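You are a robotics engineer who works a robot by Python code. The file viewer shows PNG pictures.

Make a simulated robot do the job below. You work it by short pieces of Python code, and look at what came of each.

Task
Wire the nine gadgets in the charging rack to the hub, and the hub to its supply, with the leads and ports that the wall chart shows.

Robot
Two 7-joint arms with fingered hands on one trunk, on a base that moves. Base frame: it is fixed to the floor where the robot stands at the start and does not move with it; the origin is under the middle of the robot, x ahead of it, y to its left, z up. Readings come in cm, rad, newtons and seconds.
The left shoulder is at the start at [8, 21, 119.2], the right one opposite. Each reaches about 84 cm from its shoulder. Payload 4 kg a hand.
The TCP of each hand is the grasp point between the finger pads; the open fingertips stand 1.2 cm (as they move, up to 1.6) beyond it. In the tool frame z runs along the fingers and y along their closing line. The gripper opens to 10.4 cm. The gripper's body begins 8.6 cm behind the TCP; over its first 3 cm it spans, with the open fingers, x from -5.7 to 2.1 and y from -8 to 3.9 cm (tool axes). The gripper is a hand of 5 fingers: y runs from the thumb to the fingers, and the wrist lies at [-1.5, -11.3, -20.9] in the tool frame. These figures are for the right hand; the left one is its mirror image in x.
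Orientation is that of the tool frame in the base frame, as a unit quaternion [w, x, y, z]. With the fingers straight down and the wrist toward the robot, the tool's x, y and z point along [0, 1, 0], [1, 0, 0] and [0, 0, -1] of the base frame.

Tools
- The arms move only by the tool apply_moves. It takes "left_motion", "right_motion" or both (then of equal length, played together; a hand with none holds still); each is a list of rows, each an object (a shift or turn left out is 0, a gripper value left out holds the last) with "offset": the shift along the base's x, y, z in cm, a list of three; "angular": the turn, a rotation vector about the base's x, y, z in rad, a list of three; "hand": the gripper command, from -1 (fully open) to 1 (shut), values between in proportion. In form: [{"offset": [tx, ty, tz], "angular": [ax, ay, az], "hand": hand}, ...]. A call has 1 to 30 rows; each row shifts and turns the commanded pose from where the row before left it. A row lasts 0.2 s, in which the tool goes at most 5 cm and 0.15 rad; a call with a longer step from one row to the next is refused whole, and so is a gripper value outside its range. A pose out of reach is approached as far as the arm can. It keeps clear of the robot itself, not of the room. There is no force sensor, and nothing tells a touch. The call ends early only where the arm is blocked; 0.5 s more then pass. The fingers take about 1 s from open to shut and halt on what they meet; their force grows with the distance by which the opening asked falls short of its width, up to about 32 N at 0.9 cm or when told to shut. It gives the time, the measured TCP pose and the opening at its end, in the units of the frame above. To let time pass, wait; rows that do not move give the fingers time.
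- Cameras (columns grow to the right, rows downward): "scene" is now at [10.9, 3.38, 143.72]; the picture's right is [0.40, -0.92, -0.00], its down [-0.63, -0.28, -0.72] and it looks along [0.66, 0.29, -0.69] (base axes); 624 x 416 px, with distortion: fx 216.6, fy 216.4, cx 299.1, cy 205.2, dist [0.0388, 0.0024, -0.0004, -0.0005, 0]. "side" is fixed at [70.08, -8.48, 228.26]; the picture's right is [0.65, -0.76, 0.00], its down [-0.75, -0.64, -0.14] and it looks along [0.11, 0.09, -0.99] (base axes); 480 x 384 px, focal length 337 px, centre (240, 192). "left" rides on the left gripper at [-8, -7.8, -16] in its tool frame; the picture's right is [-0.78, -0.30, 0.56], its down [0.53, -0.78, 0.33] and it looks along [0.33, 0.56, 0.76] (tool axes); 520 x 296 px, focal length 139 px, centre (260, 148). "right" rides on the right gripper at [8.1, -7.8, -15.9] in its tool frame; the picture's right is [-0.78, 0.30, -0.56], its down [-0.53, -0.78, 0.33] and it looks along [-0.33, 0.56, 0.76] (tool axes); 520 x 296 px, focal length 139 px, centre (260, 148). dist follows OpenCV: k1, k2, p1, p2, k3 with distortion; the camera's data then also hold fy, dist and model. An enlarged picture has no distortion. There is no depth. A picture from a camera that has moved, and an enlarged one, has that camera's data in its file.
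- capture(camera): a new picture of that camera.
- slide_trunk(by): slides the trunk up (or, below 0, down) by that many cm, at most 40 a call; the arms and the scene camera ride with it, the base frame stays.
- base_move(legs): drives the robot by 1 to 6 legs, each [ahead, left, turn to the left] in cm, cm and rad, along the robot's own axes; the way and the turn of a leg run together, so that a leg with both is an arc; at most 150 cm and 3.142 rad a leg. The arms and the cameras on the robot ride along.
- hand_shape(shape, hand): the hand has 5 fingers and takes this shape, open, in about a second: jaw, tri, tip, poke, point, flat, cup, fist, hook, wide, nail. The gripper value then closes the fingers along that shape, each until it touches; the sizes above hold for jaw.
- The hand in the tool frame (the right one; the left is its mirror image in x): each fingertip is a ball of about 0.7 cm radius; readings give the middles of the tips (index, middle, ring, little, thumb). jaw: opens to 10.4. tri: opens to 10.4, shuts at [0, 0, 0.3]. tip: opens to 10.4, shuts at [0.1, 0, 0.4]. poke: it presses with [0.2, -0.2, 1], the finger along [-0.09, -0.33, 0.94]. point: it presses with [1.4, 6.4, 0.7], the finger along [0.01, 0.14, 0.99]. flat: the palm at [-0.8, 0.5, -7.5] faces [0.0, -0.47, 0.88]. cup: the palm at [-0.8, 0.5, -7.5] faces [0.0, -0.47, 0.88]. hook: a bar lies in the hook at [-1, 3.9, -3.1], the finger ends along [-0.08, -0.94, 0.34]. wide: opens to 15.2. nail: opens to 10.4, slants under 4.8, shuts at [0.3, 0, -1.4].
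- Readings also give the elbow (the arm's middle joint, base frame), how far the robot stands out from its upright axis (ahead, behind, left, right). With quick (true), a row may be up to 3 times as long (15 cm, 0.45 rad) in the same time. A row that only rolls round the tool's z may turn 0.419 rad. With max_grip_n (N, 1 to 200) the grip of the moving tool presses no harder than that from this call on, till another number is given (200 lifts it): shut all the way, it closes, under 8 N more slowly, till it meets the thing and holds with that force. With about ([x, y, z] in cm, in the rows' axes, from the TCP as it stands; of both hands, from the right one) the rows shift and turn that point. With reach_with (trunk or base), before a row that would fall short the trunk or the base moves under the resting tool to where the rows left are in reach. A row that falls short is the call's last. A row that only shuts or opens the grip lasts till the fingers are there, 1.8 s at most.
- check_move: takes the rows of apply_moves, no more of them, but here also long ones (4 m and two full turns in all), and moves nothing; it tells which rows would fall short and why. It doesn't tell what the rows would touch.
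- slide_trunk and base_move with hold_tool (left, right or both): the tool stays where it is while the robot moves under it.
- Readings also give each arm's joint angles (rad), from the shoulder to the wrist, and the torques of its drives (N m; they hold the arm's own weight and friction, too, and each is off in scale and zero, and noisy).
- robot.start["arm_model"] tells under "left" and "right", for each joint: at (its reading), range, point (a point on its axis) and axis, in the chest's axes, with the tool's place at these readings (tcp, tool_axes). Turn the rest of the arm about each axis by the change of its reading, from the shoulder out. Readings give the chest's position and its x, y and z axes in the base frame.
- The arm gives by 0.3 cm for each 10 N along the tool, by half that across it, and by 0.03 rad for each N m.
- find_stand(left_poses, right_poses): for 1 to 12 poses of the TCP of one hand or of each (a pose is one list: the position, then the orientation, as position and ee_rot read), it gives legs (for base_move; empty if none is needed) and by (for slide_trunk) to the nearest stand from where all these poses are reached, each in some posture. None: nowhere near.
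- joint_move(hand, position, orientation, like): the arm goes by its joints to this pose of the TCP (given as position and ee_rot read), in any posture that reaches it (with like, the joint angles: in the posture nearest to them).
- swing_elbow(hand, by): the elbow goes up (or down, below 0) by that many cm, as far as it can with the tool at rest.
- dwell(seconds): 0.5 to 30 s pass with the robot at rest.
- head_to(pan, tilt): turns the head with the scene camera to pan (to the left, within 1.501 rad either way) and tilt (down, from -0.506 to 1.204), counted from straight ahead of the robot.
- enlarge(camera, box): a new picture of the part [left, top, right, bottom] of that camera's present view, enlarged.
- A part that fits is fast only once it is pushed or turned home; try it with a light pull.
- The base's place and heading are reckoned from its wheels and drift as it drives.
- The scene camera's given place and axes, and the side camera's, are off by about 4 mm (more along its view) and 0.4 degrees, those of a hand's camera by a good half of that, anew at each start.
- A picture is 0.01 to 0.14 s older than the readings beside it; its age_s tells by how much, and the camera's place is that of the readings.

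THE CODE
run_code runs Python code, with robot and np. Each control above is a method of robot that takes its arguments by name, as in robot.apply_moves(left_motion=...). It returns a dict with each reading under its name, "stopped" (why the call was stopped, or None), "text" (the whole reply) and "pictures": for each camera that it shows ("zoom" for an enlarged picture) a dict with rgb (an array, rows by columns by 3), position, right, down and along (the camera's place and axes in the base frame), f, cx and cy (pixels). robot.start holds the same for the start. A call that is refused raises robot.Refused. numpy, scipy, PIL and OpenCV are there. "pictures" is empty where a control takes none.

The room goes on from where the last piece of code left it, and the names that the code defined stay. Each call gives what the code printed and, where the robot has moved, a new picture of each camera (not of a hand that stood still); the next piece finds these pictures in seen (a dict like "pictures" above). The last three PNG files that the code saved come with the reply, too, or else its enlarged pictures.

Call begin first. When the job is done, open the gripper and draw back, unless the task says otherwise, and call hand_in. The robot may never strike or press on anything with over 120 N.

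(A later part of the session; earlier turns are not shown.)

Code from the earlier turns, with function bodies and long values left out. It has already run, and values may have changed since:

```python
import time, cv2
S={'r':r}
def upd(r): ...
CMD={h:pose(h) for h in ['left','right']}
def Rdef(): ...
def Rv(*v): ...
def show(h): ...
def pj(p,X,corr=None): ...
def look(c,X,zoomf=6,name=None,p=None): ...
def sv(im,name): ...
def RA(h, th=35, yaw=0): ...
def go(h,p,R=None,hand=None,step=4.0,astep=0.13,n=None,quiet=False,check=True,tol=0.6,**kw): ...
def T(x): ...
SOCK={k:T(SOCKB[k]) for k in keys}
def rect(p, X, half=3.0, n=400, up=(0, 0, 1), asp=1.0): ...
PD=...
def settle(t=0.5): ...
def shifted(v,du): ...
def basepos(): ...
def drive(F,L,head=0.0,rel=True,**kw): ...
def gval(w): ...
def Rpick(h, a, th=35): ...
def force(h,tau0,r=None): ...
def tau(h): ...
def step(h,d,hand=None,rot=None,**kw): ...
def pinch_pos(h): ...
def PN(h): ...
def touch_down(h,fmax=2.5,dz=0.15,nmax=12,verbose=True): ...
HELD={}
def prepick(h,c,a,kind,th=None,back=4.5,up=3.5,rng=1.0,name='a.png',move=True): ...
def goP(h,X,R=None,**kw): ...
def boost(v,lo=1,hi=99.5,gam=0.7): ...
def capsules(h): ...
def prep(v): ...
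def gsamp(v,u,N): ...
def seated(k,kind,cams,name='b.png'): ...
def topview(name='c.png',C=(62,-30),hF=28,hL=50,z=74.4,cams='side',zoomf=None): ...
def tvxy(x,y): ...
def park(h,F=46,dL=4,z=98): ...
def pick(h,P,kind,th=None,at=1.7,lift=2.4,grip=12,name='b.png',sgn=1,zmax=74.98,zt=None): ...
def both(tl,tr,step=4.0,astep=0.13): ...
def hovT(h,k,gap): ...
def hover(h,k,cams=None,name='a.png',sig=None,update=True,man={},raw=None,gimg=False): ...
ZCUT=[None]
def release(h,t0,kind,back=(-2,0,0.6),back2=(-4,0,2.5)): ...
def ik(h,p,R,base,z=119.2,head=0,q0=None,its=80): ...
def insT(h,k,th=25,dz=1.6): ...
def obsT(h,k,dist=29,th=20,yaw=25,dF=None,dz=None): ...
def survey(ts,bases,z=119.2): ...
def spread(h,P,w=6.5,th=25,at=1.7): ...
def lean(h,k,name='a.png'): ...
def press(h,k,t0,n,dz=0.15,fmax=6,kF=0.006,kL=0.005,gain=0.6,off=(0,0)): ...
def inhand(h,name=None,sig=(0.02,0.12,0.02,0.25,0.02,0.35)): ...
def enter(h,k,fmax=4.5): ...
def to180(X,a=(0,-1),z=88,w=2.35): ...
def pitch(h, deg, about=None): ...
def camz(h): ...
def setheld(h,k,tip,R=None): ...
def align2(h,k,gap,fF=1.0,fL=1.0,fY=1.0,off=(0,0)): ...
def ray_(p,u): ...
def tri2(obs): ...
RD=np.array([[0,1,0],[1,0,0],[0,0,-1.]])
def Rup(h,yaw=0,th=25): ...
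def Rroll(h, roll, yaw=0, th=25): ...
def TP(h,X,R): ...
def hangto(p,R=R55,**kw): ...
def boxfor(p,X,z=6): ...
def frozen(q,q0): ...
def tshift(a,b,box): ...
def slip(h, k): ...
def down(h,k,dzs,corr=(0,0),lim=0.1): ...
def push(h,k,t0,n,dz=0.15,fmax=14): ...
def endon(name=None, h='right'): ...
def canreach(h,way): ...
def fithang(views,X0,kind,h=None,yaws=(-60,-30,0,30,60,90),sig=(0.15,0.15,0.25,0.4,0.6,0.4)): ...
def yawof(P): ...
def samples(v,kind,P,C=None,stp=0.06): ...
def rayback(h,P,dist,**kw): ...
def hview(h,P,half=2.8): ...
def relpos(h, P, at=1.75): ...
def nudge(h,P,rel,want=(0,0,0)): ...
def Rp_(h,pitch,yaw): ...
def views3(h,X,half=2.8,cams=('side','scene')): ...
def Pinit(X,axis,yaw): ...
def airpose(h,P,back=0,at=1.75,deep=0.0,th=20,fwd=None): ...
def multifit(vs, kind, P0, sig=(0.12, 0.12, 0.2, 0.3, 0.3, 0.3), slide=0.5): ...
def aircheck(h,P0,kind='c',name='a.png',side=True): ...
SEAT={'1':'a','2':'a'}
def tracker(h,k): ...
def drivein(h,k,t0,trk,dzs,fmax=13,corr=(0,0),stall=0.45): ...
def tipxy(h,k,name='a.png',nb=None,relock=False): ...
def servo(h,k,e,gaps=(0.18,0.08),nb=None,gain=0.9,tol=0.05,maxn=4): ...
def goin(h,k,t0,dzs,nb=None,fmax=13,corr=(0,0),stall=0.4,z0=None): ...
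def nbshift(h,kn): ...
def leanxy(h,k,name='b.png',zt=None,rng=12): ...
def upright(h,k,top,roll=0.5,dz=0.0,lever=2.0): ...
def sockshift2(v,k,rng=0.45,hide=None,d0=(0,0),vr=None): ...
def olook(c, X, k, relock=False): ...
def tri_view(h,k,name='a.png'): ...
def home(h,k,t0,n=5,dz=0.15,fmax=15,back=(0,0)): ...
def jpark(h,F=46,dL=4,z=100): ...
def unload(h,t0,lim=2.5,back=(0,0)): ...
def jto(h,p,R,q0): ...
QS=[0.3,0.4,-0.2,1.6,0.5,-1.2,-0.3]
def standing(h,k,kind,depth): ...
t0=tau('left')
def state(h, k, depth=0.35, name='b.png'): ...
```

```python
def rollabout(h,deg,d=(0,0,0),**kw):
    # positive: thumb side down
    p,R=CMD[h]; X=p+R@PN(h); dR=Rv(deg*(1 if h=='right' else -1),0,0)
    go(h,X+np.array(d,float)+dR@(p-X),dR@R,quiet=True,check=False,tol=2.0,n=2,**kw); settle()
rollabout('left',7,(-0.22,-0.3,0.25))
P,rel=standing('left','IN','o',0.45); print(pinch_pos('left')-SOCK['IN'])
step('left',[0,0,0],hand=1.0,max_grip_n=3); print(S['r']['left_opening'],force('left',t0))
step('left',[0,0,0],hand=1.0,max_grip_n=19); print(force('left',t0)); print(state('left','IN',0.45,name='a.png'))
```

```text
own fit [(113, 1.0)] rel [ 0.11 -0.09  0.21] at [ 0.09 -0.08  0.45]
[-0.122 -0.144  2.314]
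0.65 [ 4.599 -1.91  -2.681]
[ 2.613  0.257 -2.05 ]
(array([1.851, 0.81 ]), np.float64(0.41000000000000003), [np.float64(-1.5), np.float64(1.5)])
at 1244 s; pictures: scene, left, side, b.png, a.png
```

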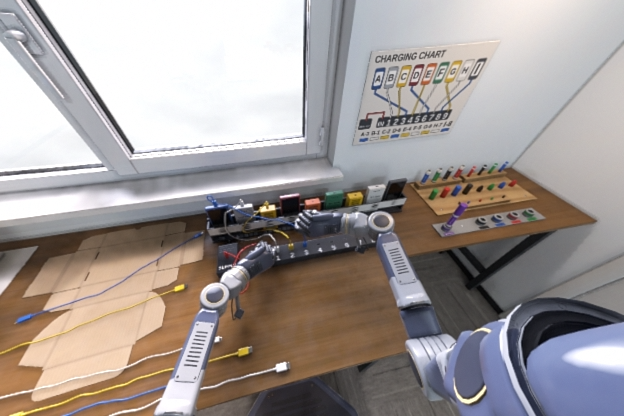

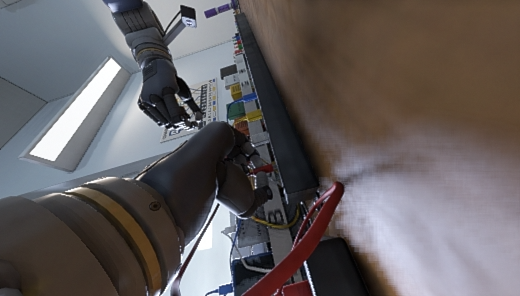

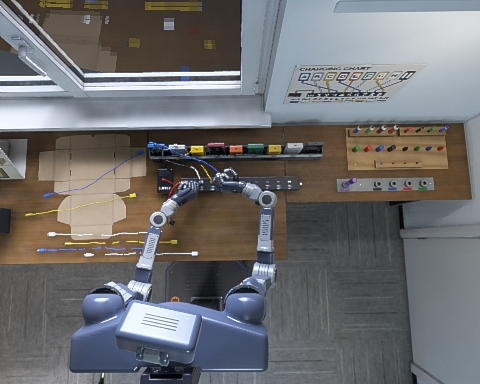

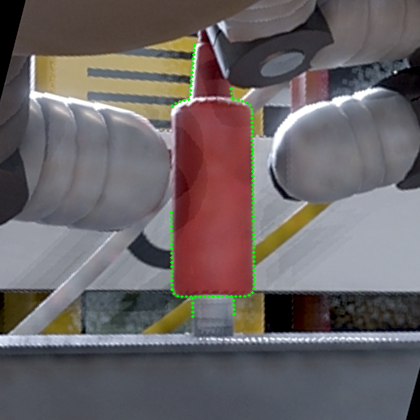

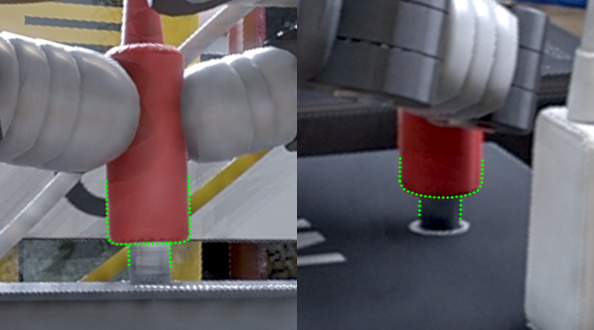

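```python
def seat(h,k,t0,depth,n=10,dz=0.17,fmax=15,gain=0.7,omin=0.12):
    kind=HELD[h]['kind']; l=PD[kind]['l']; top,d,b=state(h,k,depth,name=None); rows=[]; s=1 if h=='right' else -1; done=0
    for i in range(n):
        c=np.clip(-gain*np.radians(top)*2.0,-0.15,0.15) if d<l-0.15 else np.zeros(2)
        p,R=CMD[h]; X=p+R@PN(h); dR=Rv(np.clip(0.3*top[1],-1.2,1.2) if d<l-0.15 else 0,0,0)
        go(h,X+[c[0],c[1],-dz]+dR@(p-X),dR@R,quiet=True,check=False,tol=2.0)
        f=force(h,t0)
        try: top,dn,b=state(h,k,min(d+0.08,l-0.1),name=None); d=dn
        except Exception as ex: print('  no fit'); top=np.zeros(2)
        rows.append(np.vstack([cv2.resize(im,None,fx=0.7,fy=0.7,interpolation=cv2.INTER_AREA) for im in S['stims']]))
        print(f'  f {f.round(1)} depth {d:.2f} top {top.round(1)} pinch z {pinch_pos(h)[2]-SOCK[k][2]:.2f} open',S['r'][h+'_opening'])
        if d>l-0.12 and f[2]>11: done+=1
        if f[2]>fmax or done>=2 or S['r'][h+'_opening']<omin or pinch_pos(h)[2]-SOCK[k][2]<0.95: break
    sv(np.hstack(rows[-7:]),'a.png'); return d
t0=tau('left'); d=seat('left','IN',t0,0.42)
```

```text
f [-0.6  0.2  3.7] depth 0.42 top [4.2 1.4] pinch z 2.23 open 0.42
  f [ 1.1 -0.5  5.4] depth 0.43 top [ 3.1 -0.3] pinch z 2.06 open 0.42
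  f [ 2.4 -1.1  6.8] depth 0.46 top [ 1.7 -1.3] pinch z 2.15 open 0.42
  f [ 2.  -1.6 10. ] depth 0.49 top [ 0.6 -1.4] pinch z 2.07 open 0.42
  f [ 3.  -2.3 10.4] depth 0.54 top [-0.5 -1.4] pinch z 1.94 open 0.42
  f [ 6.  -3.5 10.4] depth 0.61 top [ 2.3 -2.6] pinch z 1.95 open 0.42
  f [ 4.9 -2.2  8.7] depth 0.85 top [ 0.6 -1.4] pinch z 1.61 open 0.41
  f [ 3.5 -1.9 11.2] depth 0.85 top [0.6 0.3] pinch z 1.57 open 0.41
  f [ 5.1 -2.  12.7] depth 0.85 top [ 3.2 -1.4] pinch z 1.55 open 0.42
at 1249 s; pictures: scene, left, side, a.png
```

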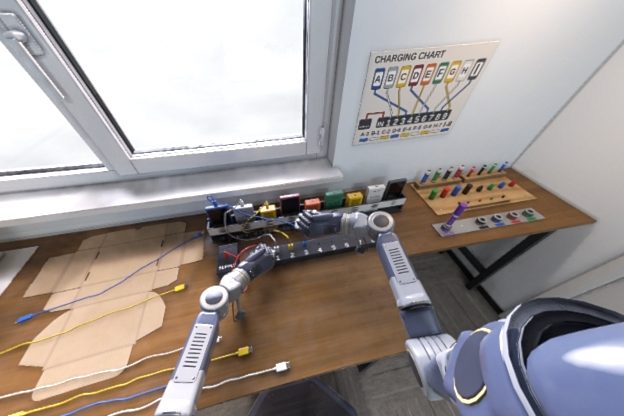

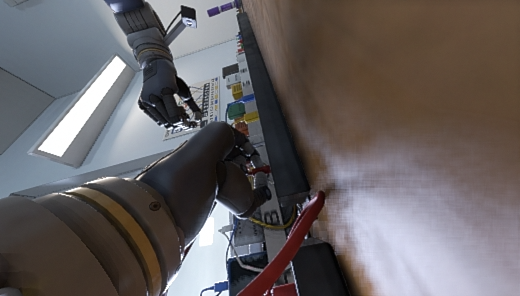

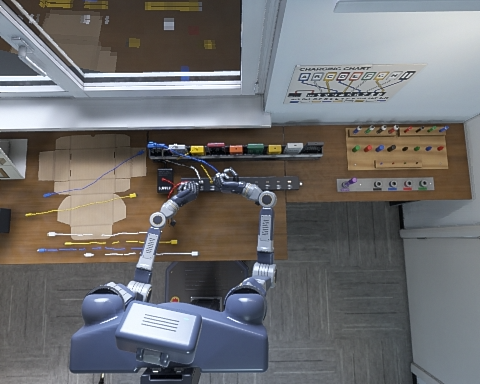

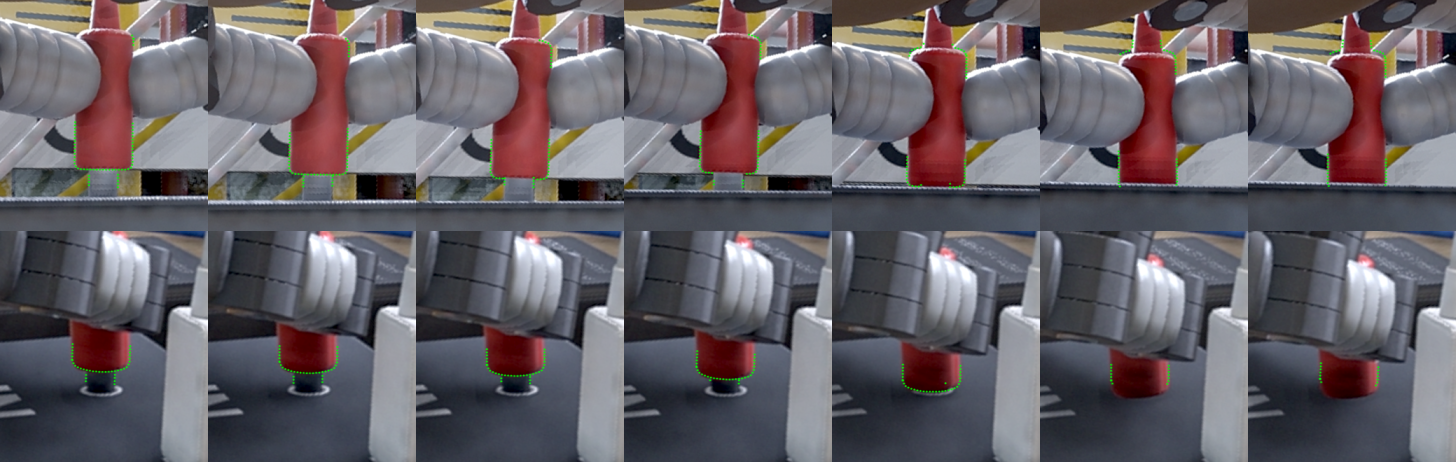

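```python
release('left',t0,'o'); SEAT['IN']='o'
step('left',[-3,1,2]); settle()
seated('IN','o',['left','right'],name='b.png')
step('left',[0,3,9]); step('right',[-5,-4,5])
park('right'); park('left',dL=10); settle()
topview('c.png',(64,-5),28,58)
```

```text
at 1264 s; pictures: scene, right, left, side, b.png, c.png
```

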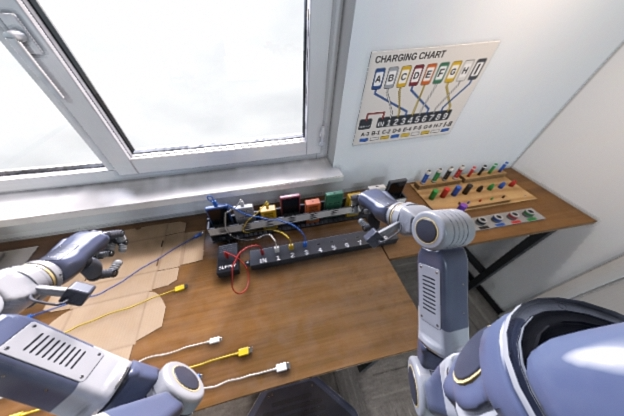

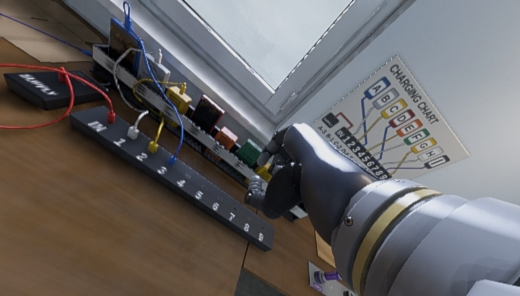

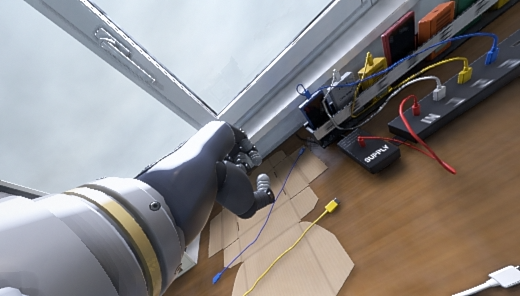

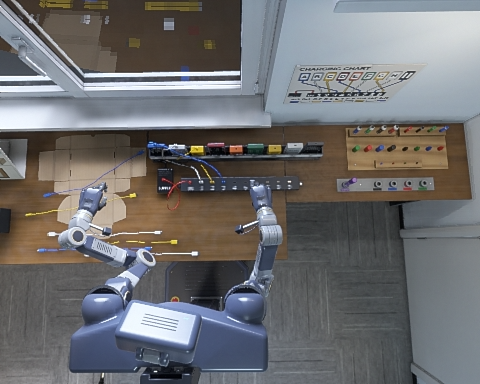

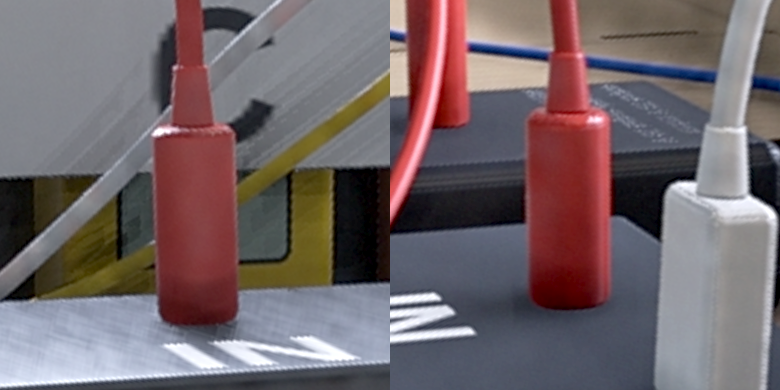

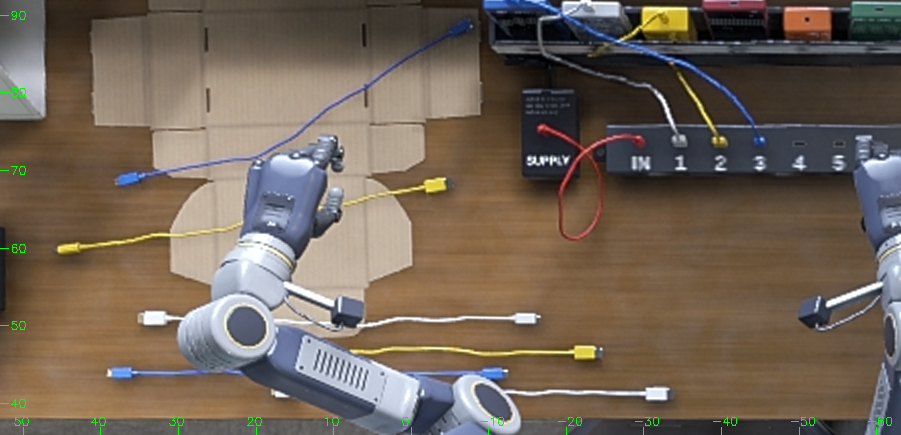

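```python
print(basepos())
```

```text
(array([ 19.82 , -32.053]), np.float64(-0.00982618128627033))
at 1264 s; pictures: none, as the robot has not moved
```

```python
drive(10,-30)
a=np.array([0,-1.]); c=np.array([46.4,-22.5])
print(S['r']['left_joint angles'])
jto('left',[52,-14,92],Rpick('left',a,25),QS)
P=prepick('left',c,a,'a',rng=1.5,back=3.5,up=4)
```

```text
base (array([  9.416, -29.936]), np.float64(-0.012826181286270333))
reloc n 5 deg 0.056 shift [-0.095  0.046] res 0.026
[0.072, 0.393, 0.695, 2.098, 0.531, -1.726, -0.702]
left p [ 52.112 -14.02   92.05 ] err [ 0.112 -0.02   0.05 ] rot err deg [-0.036 -0.018  0.1  ] open 1.52 q [ 0.438  0.129 -0.199  2.161  0.506 -1.651  0.14 ]
left p [ 46.351 -19.449  77.59 ] err [-0.049 -0.035  0.047] rot err deg [-0.084  0.029 -0.173] open 2.66 q [ 0.398 -0.401 -0.258  2.012  0.415 -1.038 -0.136]
plug mid [ 46.453 -22.228  74.45 ] dir deg -89.9 [(145, 0.004, 0.95)]
at 1270 s; pictures: scene, right, left, side, a.png
```

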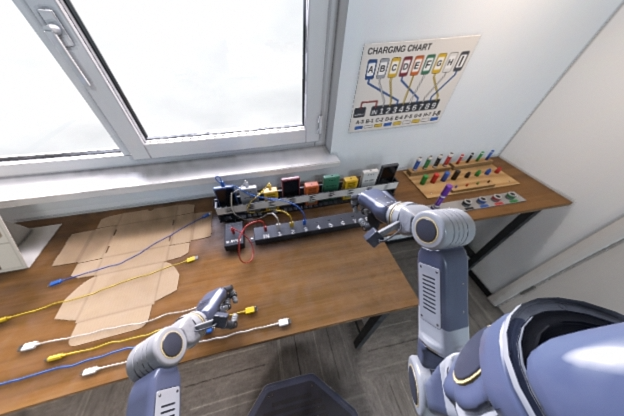

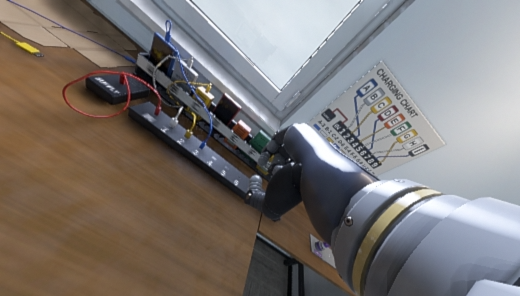

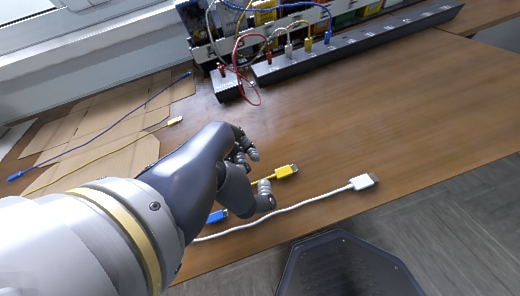

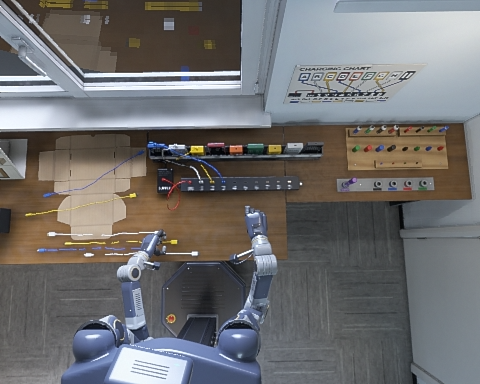

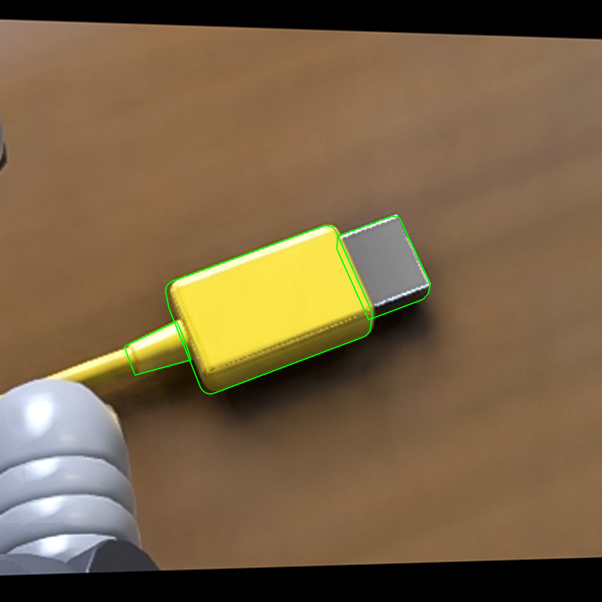

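```python
go('right',[54,-86,106],Rv(0,0,10)@Rv(0,-20,0)@Rdef(),quiet=True)
ok=pick('left',P,'a',at=1.5,grip=7); assert ok
def setdown(h,X,R=None,w=2.8):
    goP(h,[X[0],X[1],75.6],R,step=2.5,quiet=True); touch_down(h,fmax=2.5,nmax=8,verbose=False)
    step(h,[0,0,0],hand=gval(w)); step(h,[0,0,4],n=3); HELD.pop(h,None)
goP('left',[47.5,-45,77.5],step=3,quiet=True)
goP('left',[50,-68,77.5],step=3,quiet=True); print(S['r']['left_opening'])
setdown('left',[52,-60])
goP('left',[52,-40,92],quiet=True); park('left',dL=6); settle()
topview('c.png',(56,-30),22,46)
```

```text
touch at [ 46.599 -22.063  74.827] aim [ 46.452 -22.028  74.85 ] [-1.4  1.3  3.9]
opening 1.15 1.15 [-0.21, 1.28, -1.25] [-0.28, -1.47, -1.5]
1.19
at 1300 s; pictures: scene, right, left, side, b.png, c.png
```

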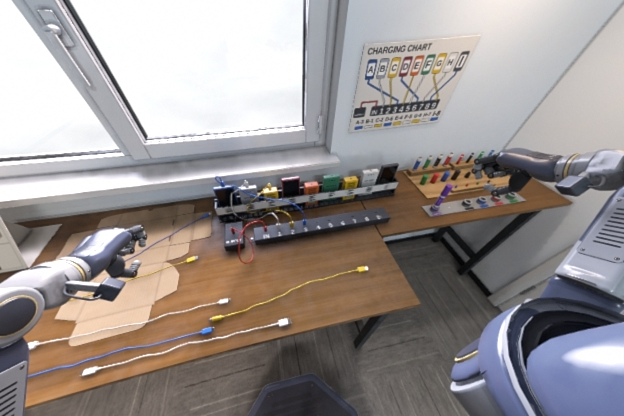

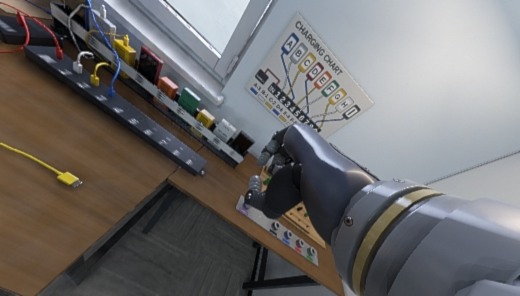

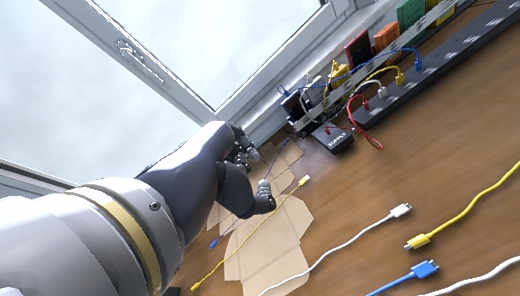

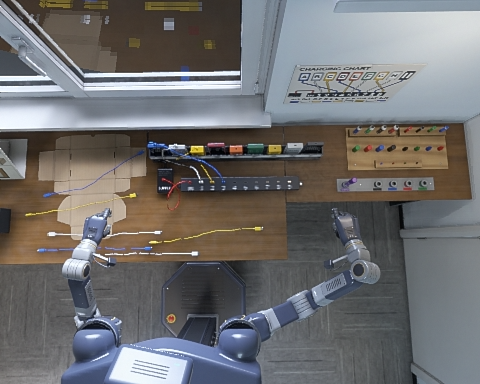

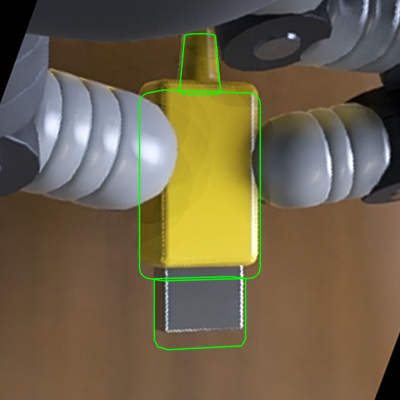

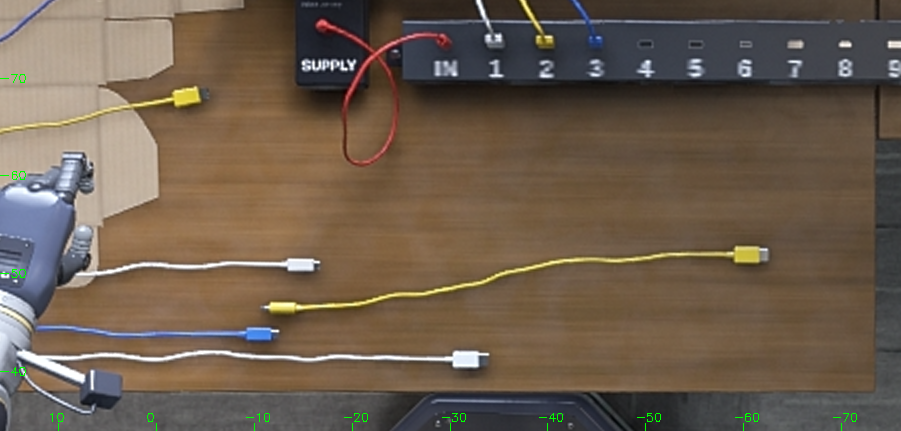

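```python
c=tvxy(747,255); print(c)
to180(c,w=2.7)
P=prepick('right',c,(0,-1),'a',rng=1.5)
```

```text
[ 51.911 -60.36 ]
ik [ 0.42  1.55 -2.05  1.16  1.9  -1.88 -2.29] 0.0 0.13 [ 44. -65. 120.]
ik low [ 0.42  1.16 -1.99  0.82  1.52 -1.76 -2.49] 0.0 0.25
right p [ 51.885 -55.905  87.89 ] err [-0.027 -0.045 -0.11 ] rot err deg [-0.199 -0.048 -0.31 ] open 2.68 q [ 0.368  1.616 -2.154  1.178  2.002 -1.806 -2.306]
right p [ 51.965 -56.39   77.08 ] err [ 0.053 -0.117  0.037] rot err deg [-0.357  0.033 -0.22 ] open 2.68 q [ 0.298  1.358 -2.217  0.948  1.873 -1.682 -2.379]
plug mid [ 51.922 -60.317  74.45 ] dir deg -90.9 [(155, 0.005, 0.97)]
at 1306 s; pictures: scene, right, side, a.png
```

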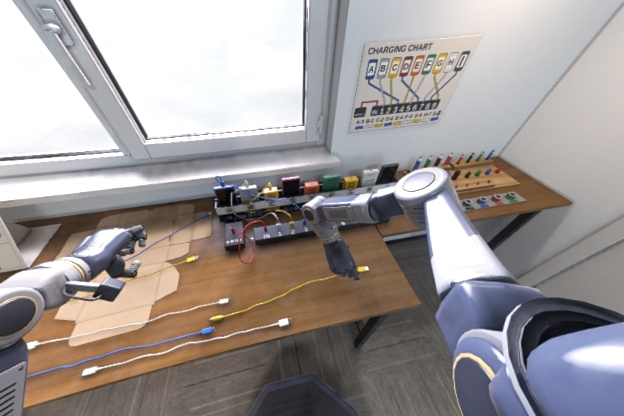

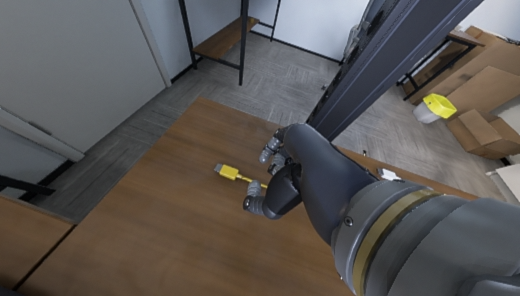

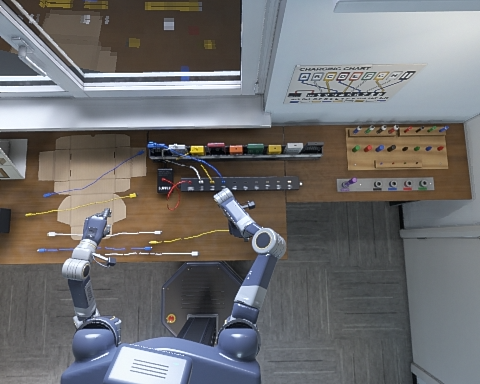

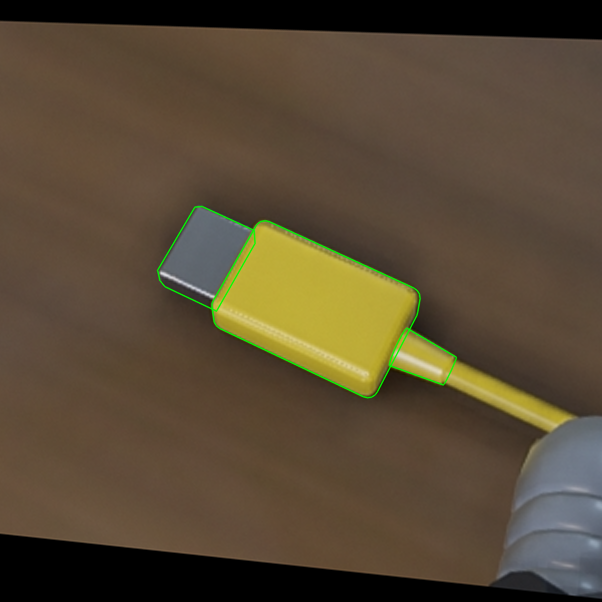

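```python
def hubobs(k,dist=27,dF=-10,dz=9,th=10): return obsT('left',k,dF=dF,dist=dist,dz=dz,th=th)
go('left',[64,-16,100],Rv(0,0,-20)@RA('left',30),quiet=True)
t=hubobs('4'); go('left',t[0]+[-2,6,4],t[1],quiet=True)
ok=pick('right',P,'a',at=1.8,grip=8); assert ok
goP('right',[55,-71,78],step=2.5,quiet=True)
goP('right',[58,-66,88],quiet=True)
goP('right',[63,-57,91],RA('right',27),astep=0.14)
if S['r']['right_joint angles'][5]>-0.5:
    upd(robot.swing_elbow(hand='right',by=-15)); show('right')
goP('right',[72.3,-50,85],quiet=True); settle(); inhand('right')
both(t,hovT('right','4',1.1)); settle()
r=hover('right','4')
```

```text
touch at [ 51.72  -59.769  74.839] aim [ 51.93  -59.817  74.85 ] [-0.1 -0.   6.1]
opening 1.22 1.13 [0.24, 1.19, -1.32] [0.33, -1.52, -1.53]
right p [ 64.213 -56.863  90.49 ] err [-0.179  0.137 -0.048] rot err deg [-0.02  -0.102 -0.009] open 1.11 q [ 1.491  0.963 -1.716  1.649  1.922 -0.555 -2.354]
inhand [(165, 0.89)] [-0.221 -0.002  0.121]
left p [ 75.315 -37.316  91.34 ] err [ 0.071  0.008 -0.007] rot err deg [ 0.064 -0.217 -0.207] open 2.92 q [ 0.288  0.728 -0.962  1.054  1.957 -0.578 -2.901]
right p [ 74.363 -50.048  81.15 ] err [-0.051  0.104 -0.002] rot err deg [-0.04   0.011  0.104] open 1.19 q [ 0.951  0.766 -1.459  1.147  1.988 -0.473 -2.62 ]
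  right ref score 0.8 shift cm [-0.131  0.019]
  left ref score 0.8 shift cm [0.008 0.039]
  fit [(166, 1.0), (105, 0.95)] moved [-0.075 -0.061 -0.059] opening 1.19
tip-sock [ 0.166 -0.106  1.4  ]  lean of tip F -4.0 L -1.4 yaw -0.0
at 1331 s; pictures: scene, right, left, side, b.png, a.png
```

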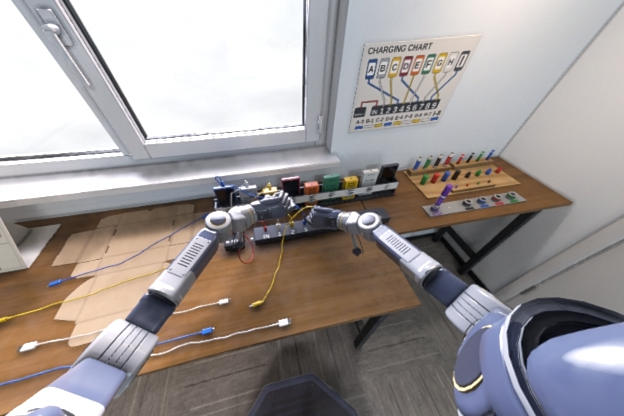

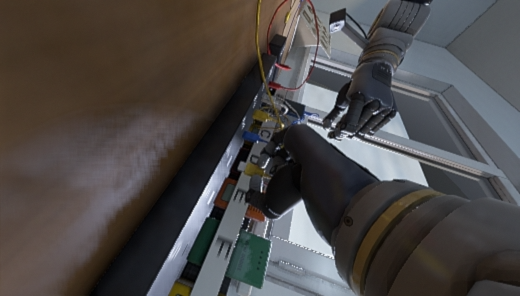

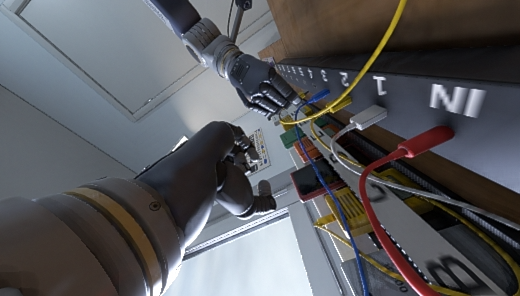

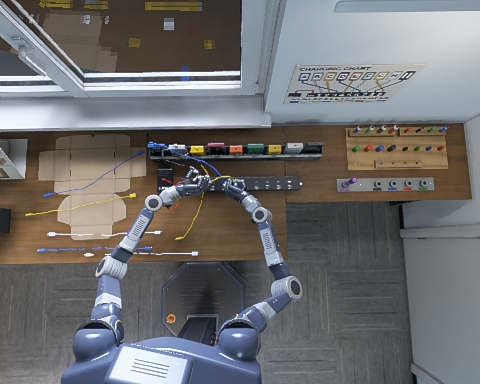

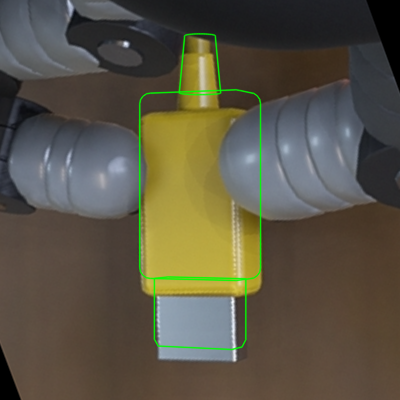

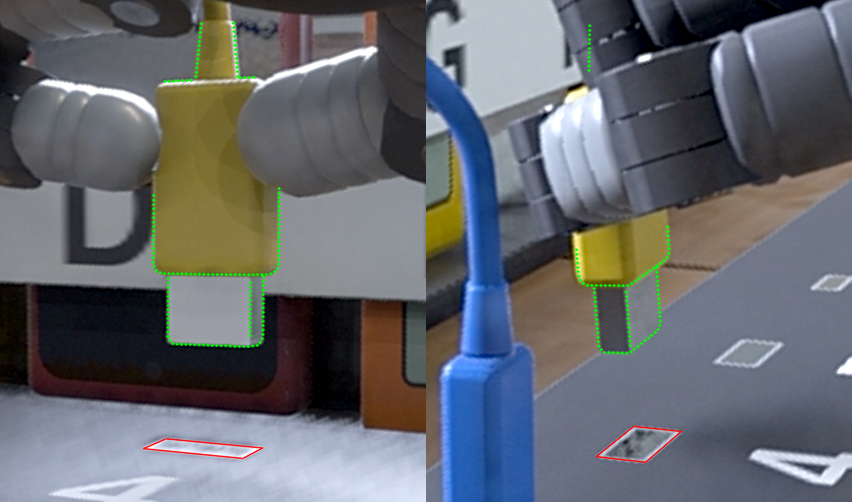

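```python
def approach(h,k,fF=0.7,fL=1.0,nb=None,gap=0.45,tol=0.07,fmax=3.5,steps=3):
    align2(h,k,gap,fF=fF,fL=fL)
    e=tipxy(h,k,lockrng=0.25,nb=nb)
    e=servo(h,k,e,gaps=(0.2,),maxn=3,tol=tol,gain=0.8,nb=nb)
    t0=tau(h)
    e,f=goin(h,k,t0,[e[2]+0.12]+[0.15]*steps,corr=(-0.8*e[0],-0.8*e[1]),fmax=fmax,nb=nb)
    return t0,e
t0,e=approach('right','4',nb='3')
print(state('right','4',max(0.15,-e[2]),name='a.png'))
```

```text
observer lock 0.73 [-0.001  0.041]
tip offset F 0.091 L -0.065 gap own 0.55 obs 0.48 match 1.0 0.98
tip offset F 0.012 L -0.070 gap own 0.35 obs 0.31 match 1.0 1.0
cmd -0.43 f [ 0.8 -0.2  0.6] open 1.19 tip offset F -0.010 L -0.018 gap own 0.01 obs -0.08 match 1.0 0.94
cmd -0.58 f [1.  0.2 1.4] open 1.16 tip offset F 0.012 L -0.069 gap own -0.31 obs -0.17 match 1.0 0.93
cmd -0.73 f [ 0.9 -0.   3. ] open 1.17 tip offset F 0.007 L 0.000 gap own -0.03 obs -0.32 match 0.99 0.96
cmd -0.88 f [2.  0.2 4.2] open 1.12 tip offset F 0.018 L 0.006 gap own -0.52 obs -0.30 match 1.0 0.98
(array([0.458, 0.204]), np.float64(0.29581770978189387), [np.float64(0.0), np.float64(-0.5)])
at 1335 s; pictures: scene, right, side, b.png, a.png
```

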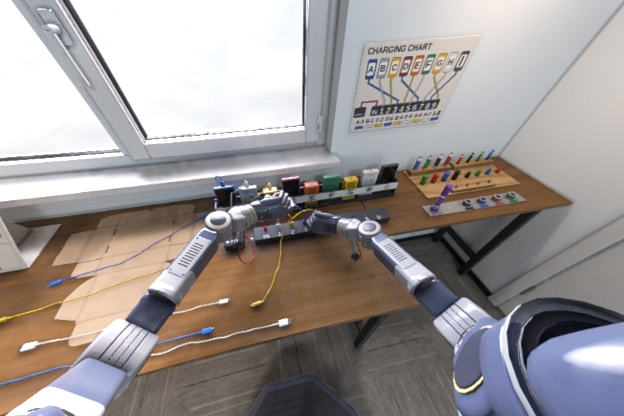

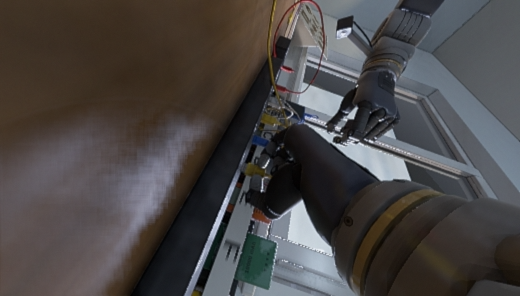

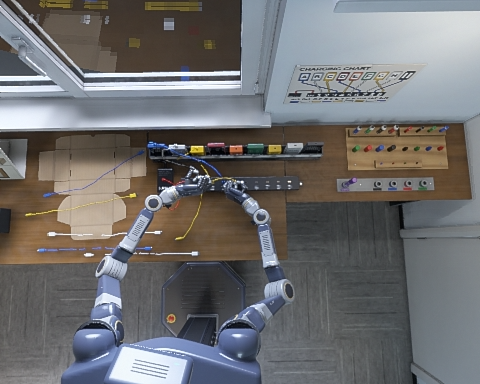

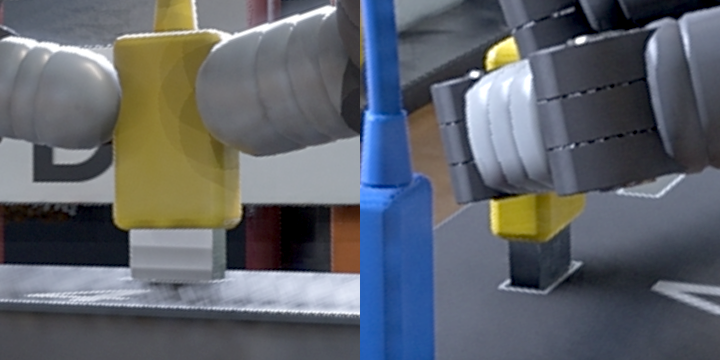

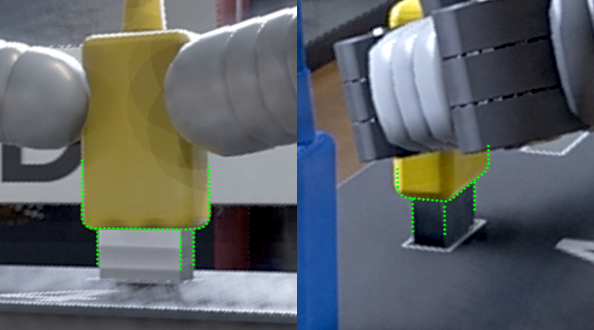

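```python
import inspect
print(S['r']['right_opening'], force('right',t0).round(1))
tri_view('right','4')
```

```text
1.12 [2.  0.2 4.2]
at 1335 s; pictures: a.png
```

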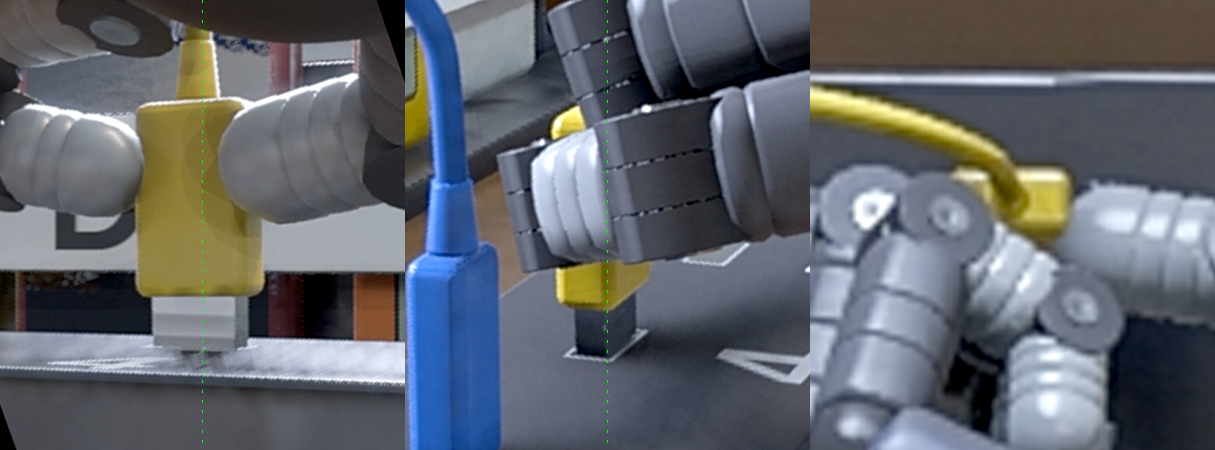

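```python
print(unload('right',t0))
step('right',[0,0,0],hand=gval(2.1)); settle()
P,rel=standing('right','4','a',0.3)
tri_view('right','4')
print(S['r']['right_opening'], S['r']['right_fingertips'])
```

```text
[1.164 0.039 1.583]
own fit [(130, 1.0)] rel [0.09 0.13 0.43] at [0.17 0.18 0.49]
2.06 [[0.21, 1.7, -1.33], [-0.97, -0.4, -4.71], [-2.49, -0.7, -5.43], [-3.59, -0.83, -6.27], [0.38, -1.83, -1.35]]
at 1337 s; pictures: scene, right, side, b.png, a.png
```

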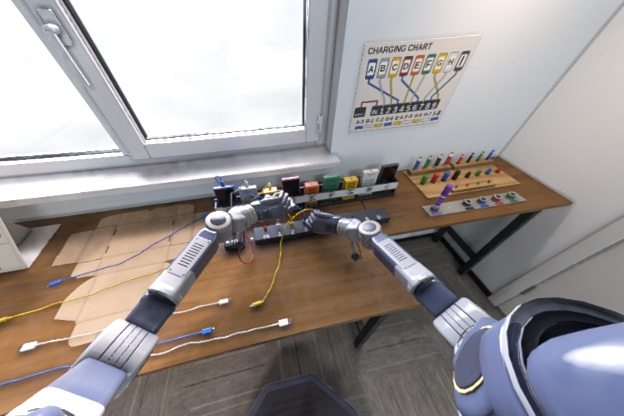

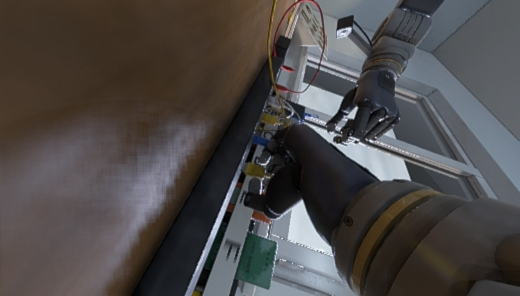

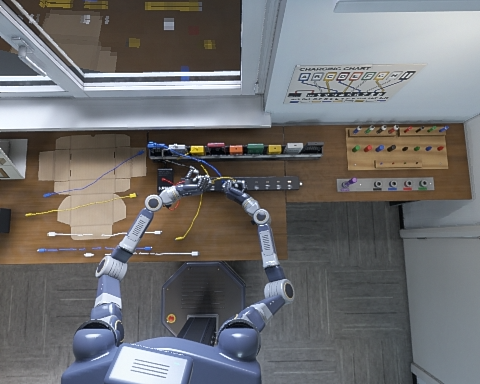

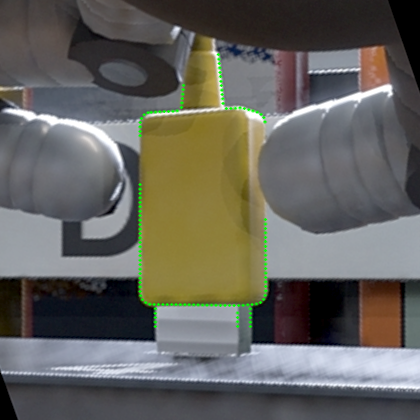

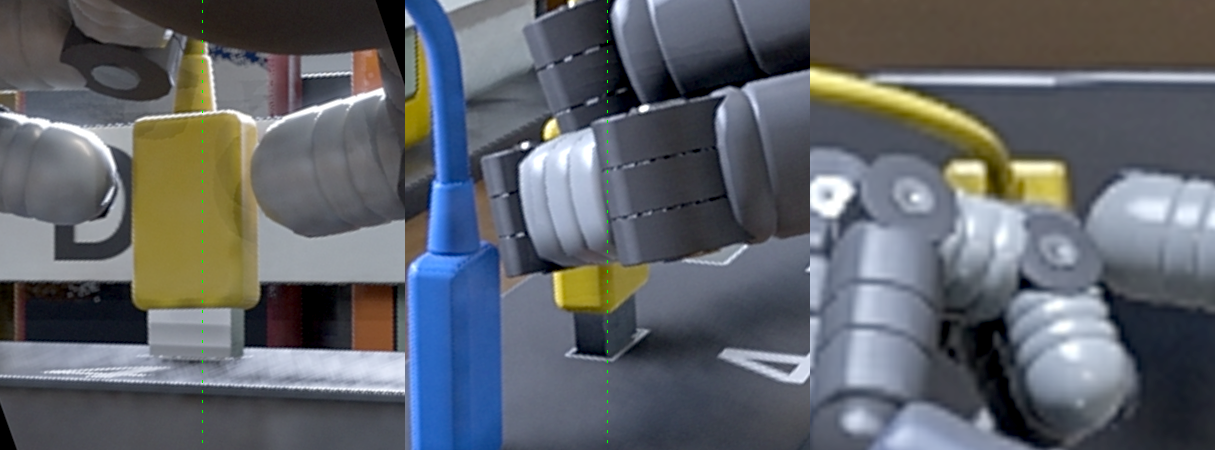

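```python
rollabout('right',3,d=(0.33,0.08,0))
P,rel=standing('right','4','a',0.3)
tri_view('right','4')
```

```text
own fit [(136, 1.0)] rel [0.   0.05 0.05] at [0.17 0.1  0.49]
at 1339 s; pictures: scene, right, side, b.png, a.png
```

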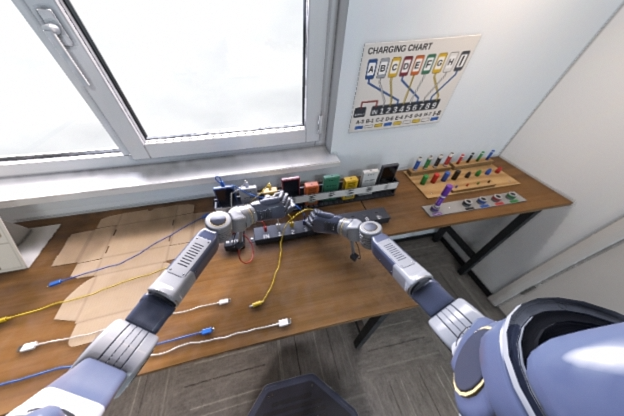

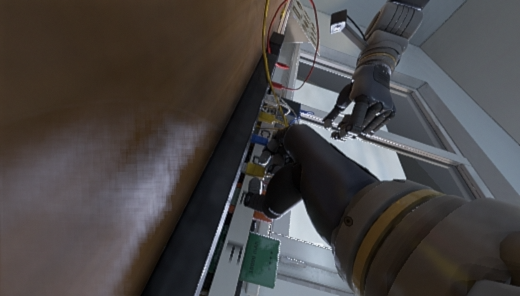

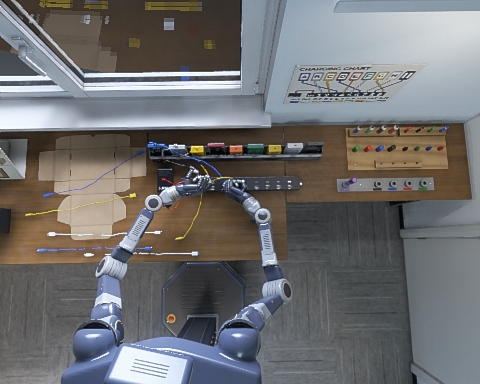

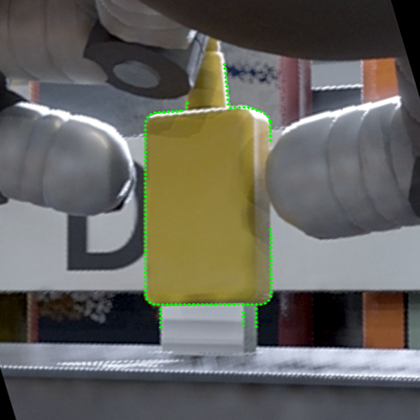

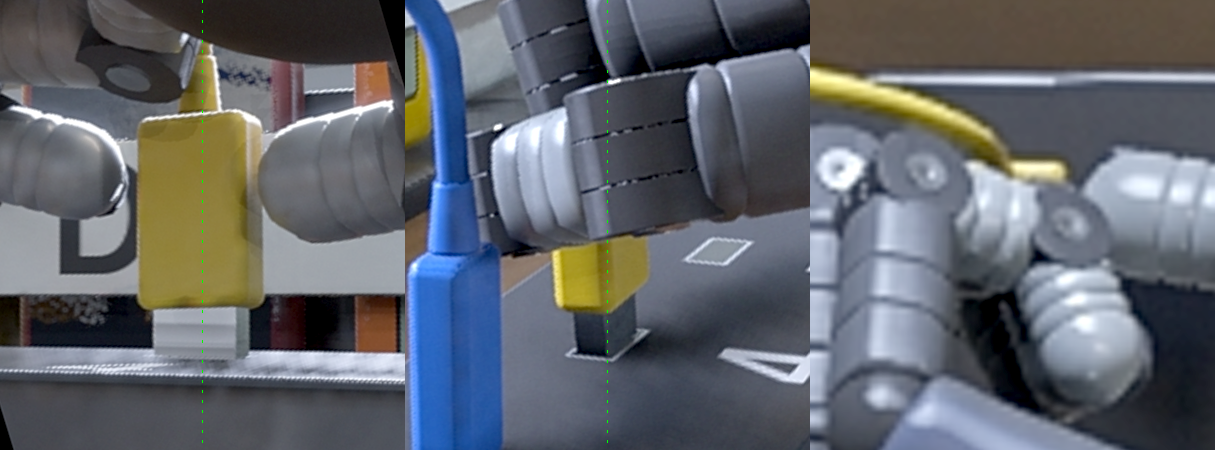

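```python
step('right',[0,0,0],hand=1.0,max_grip_n=3); settle()
step('right',[0,0,0],hand=1.0,max_grip_n=20); settle()
print(S['r']['right_opening']); t0=tau('right')
print(state('right','4',0.3))
d=seat('right','4',t0,0.3)
```

```text
1.0
(array([2.175, 4.253]), np.float64(0.3133333333333333), [np.float64(-3.0), np.float64(-3.5)])
  f [1.1 0.4 1.3] depth 0.33 top [1.7 4.1] pinch z 2.34 open 0.99
  f [0.9 0.1 3.2] depth 0.33 top [1.5 1.7] pinch z 2.26 open 0.99
  f [1.  0.7 4.1] depth 0.33 top [1.7 1.3] pinch z 2.33 open 0.96
  f [1.4 0.7 5.7] depth 0.41 top [ 0.2 -0.5] pinch z 2.07 open 0.96
  f [1.5 0.9 7.7] depth 0.47 top [0.5 0.2] pinch z 2.17 open 0.96
  f [1.6 0.8 9.2] depth 0.53 top [ 0.3 -0.9] pinch z 1.95 open 0.95
  f [2.3 0.4 7.6] depth 0.71 top [ 1.4 -1. ] pinch z 1.72 open 0.95
  f [2.1 0.2 8.1] depth 0.99 top [2.1 1.5] pinch z 1.58 open 0.94
  f [1.3 0.2 9.6] depth 1.04 top [-1.1  0.1] pinch z 1.58 open 0.94
  f [ 1.2  0.  11.7] depth 1.02 top [2.7 1.2] pinch z 1.51 open 0.95
at 1346 s; pictures: scene, right, side, b.png, a.png
```

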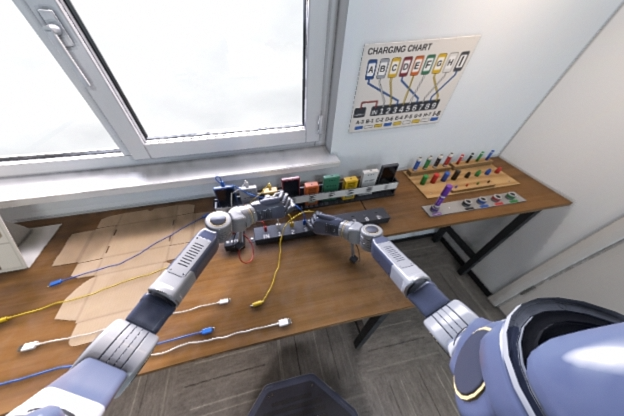

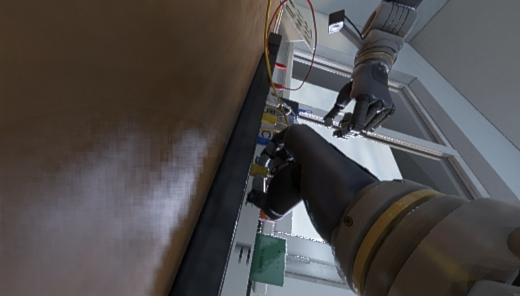

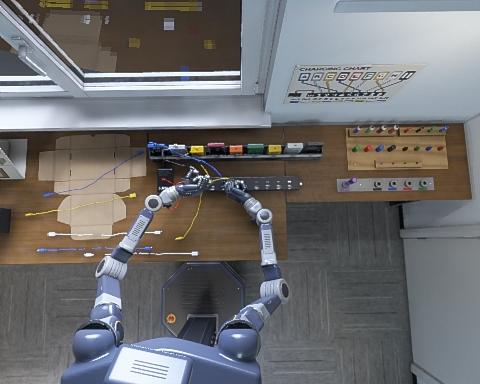

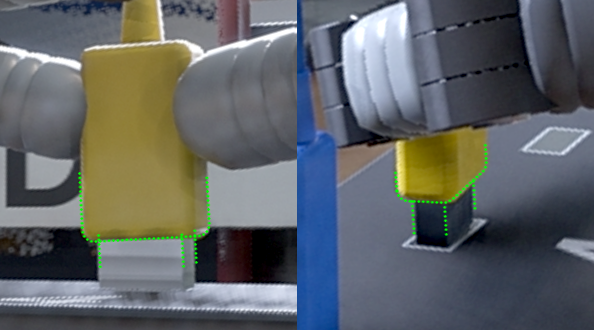

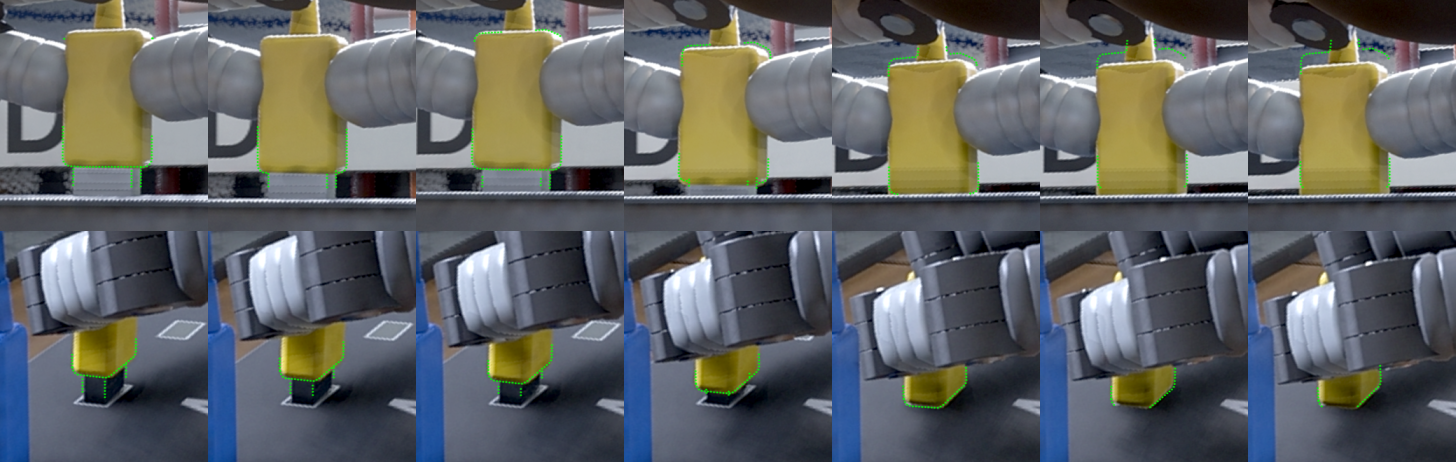

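```python
step('right',[0,0,-0.15]); print(force('right',t0).round(1))
release('right',t0,'a'); SEAT['4']='a'; seated('4','a',['right','left'])
```

```text
[ 3.3  0.3 12.8]
at 1353 s; pictures: scene, right, side, b.png
```

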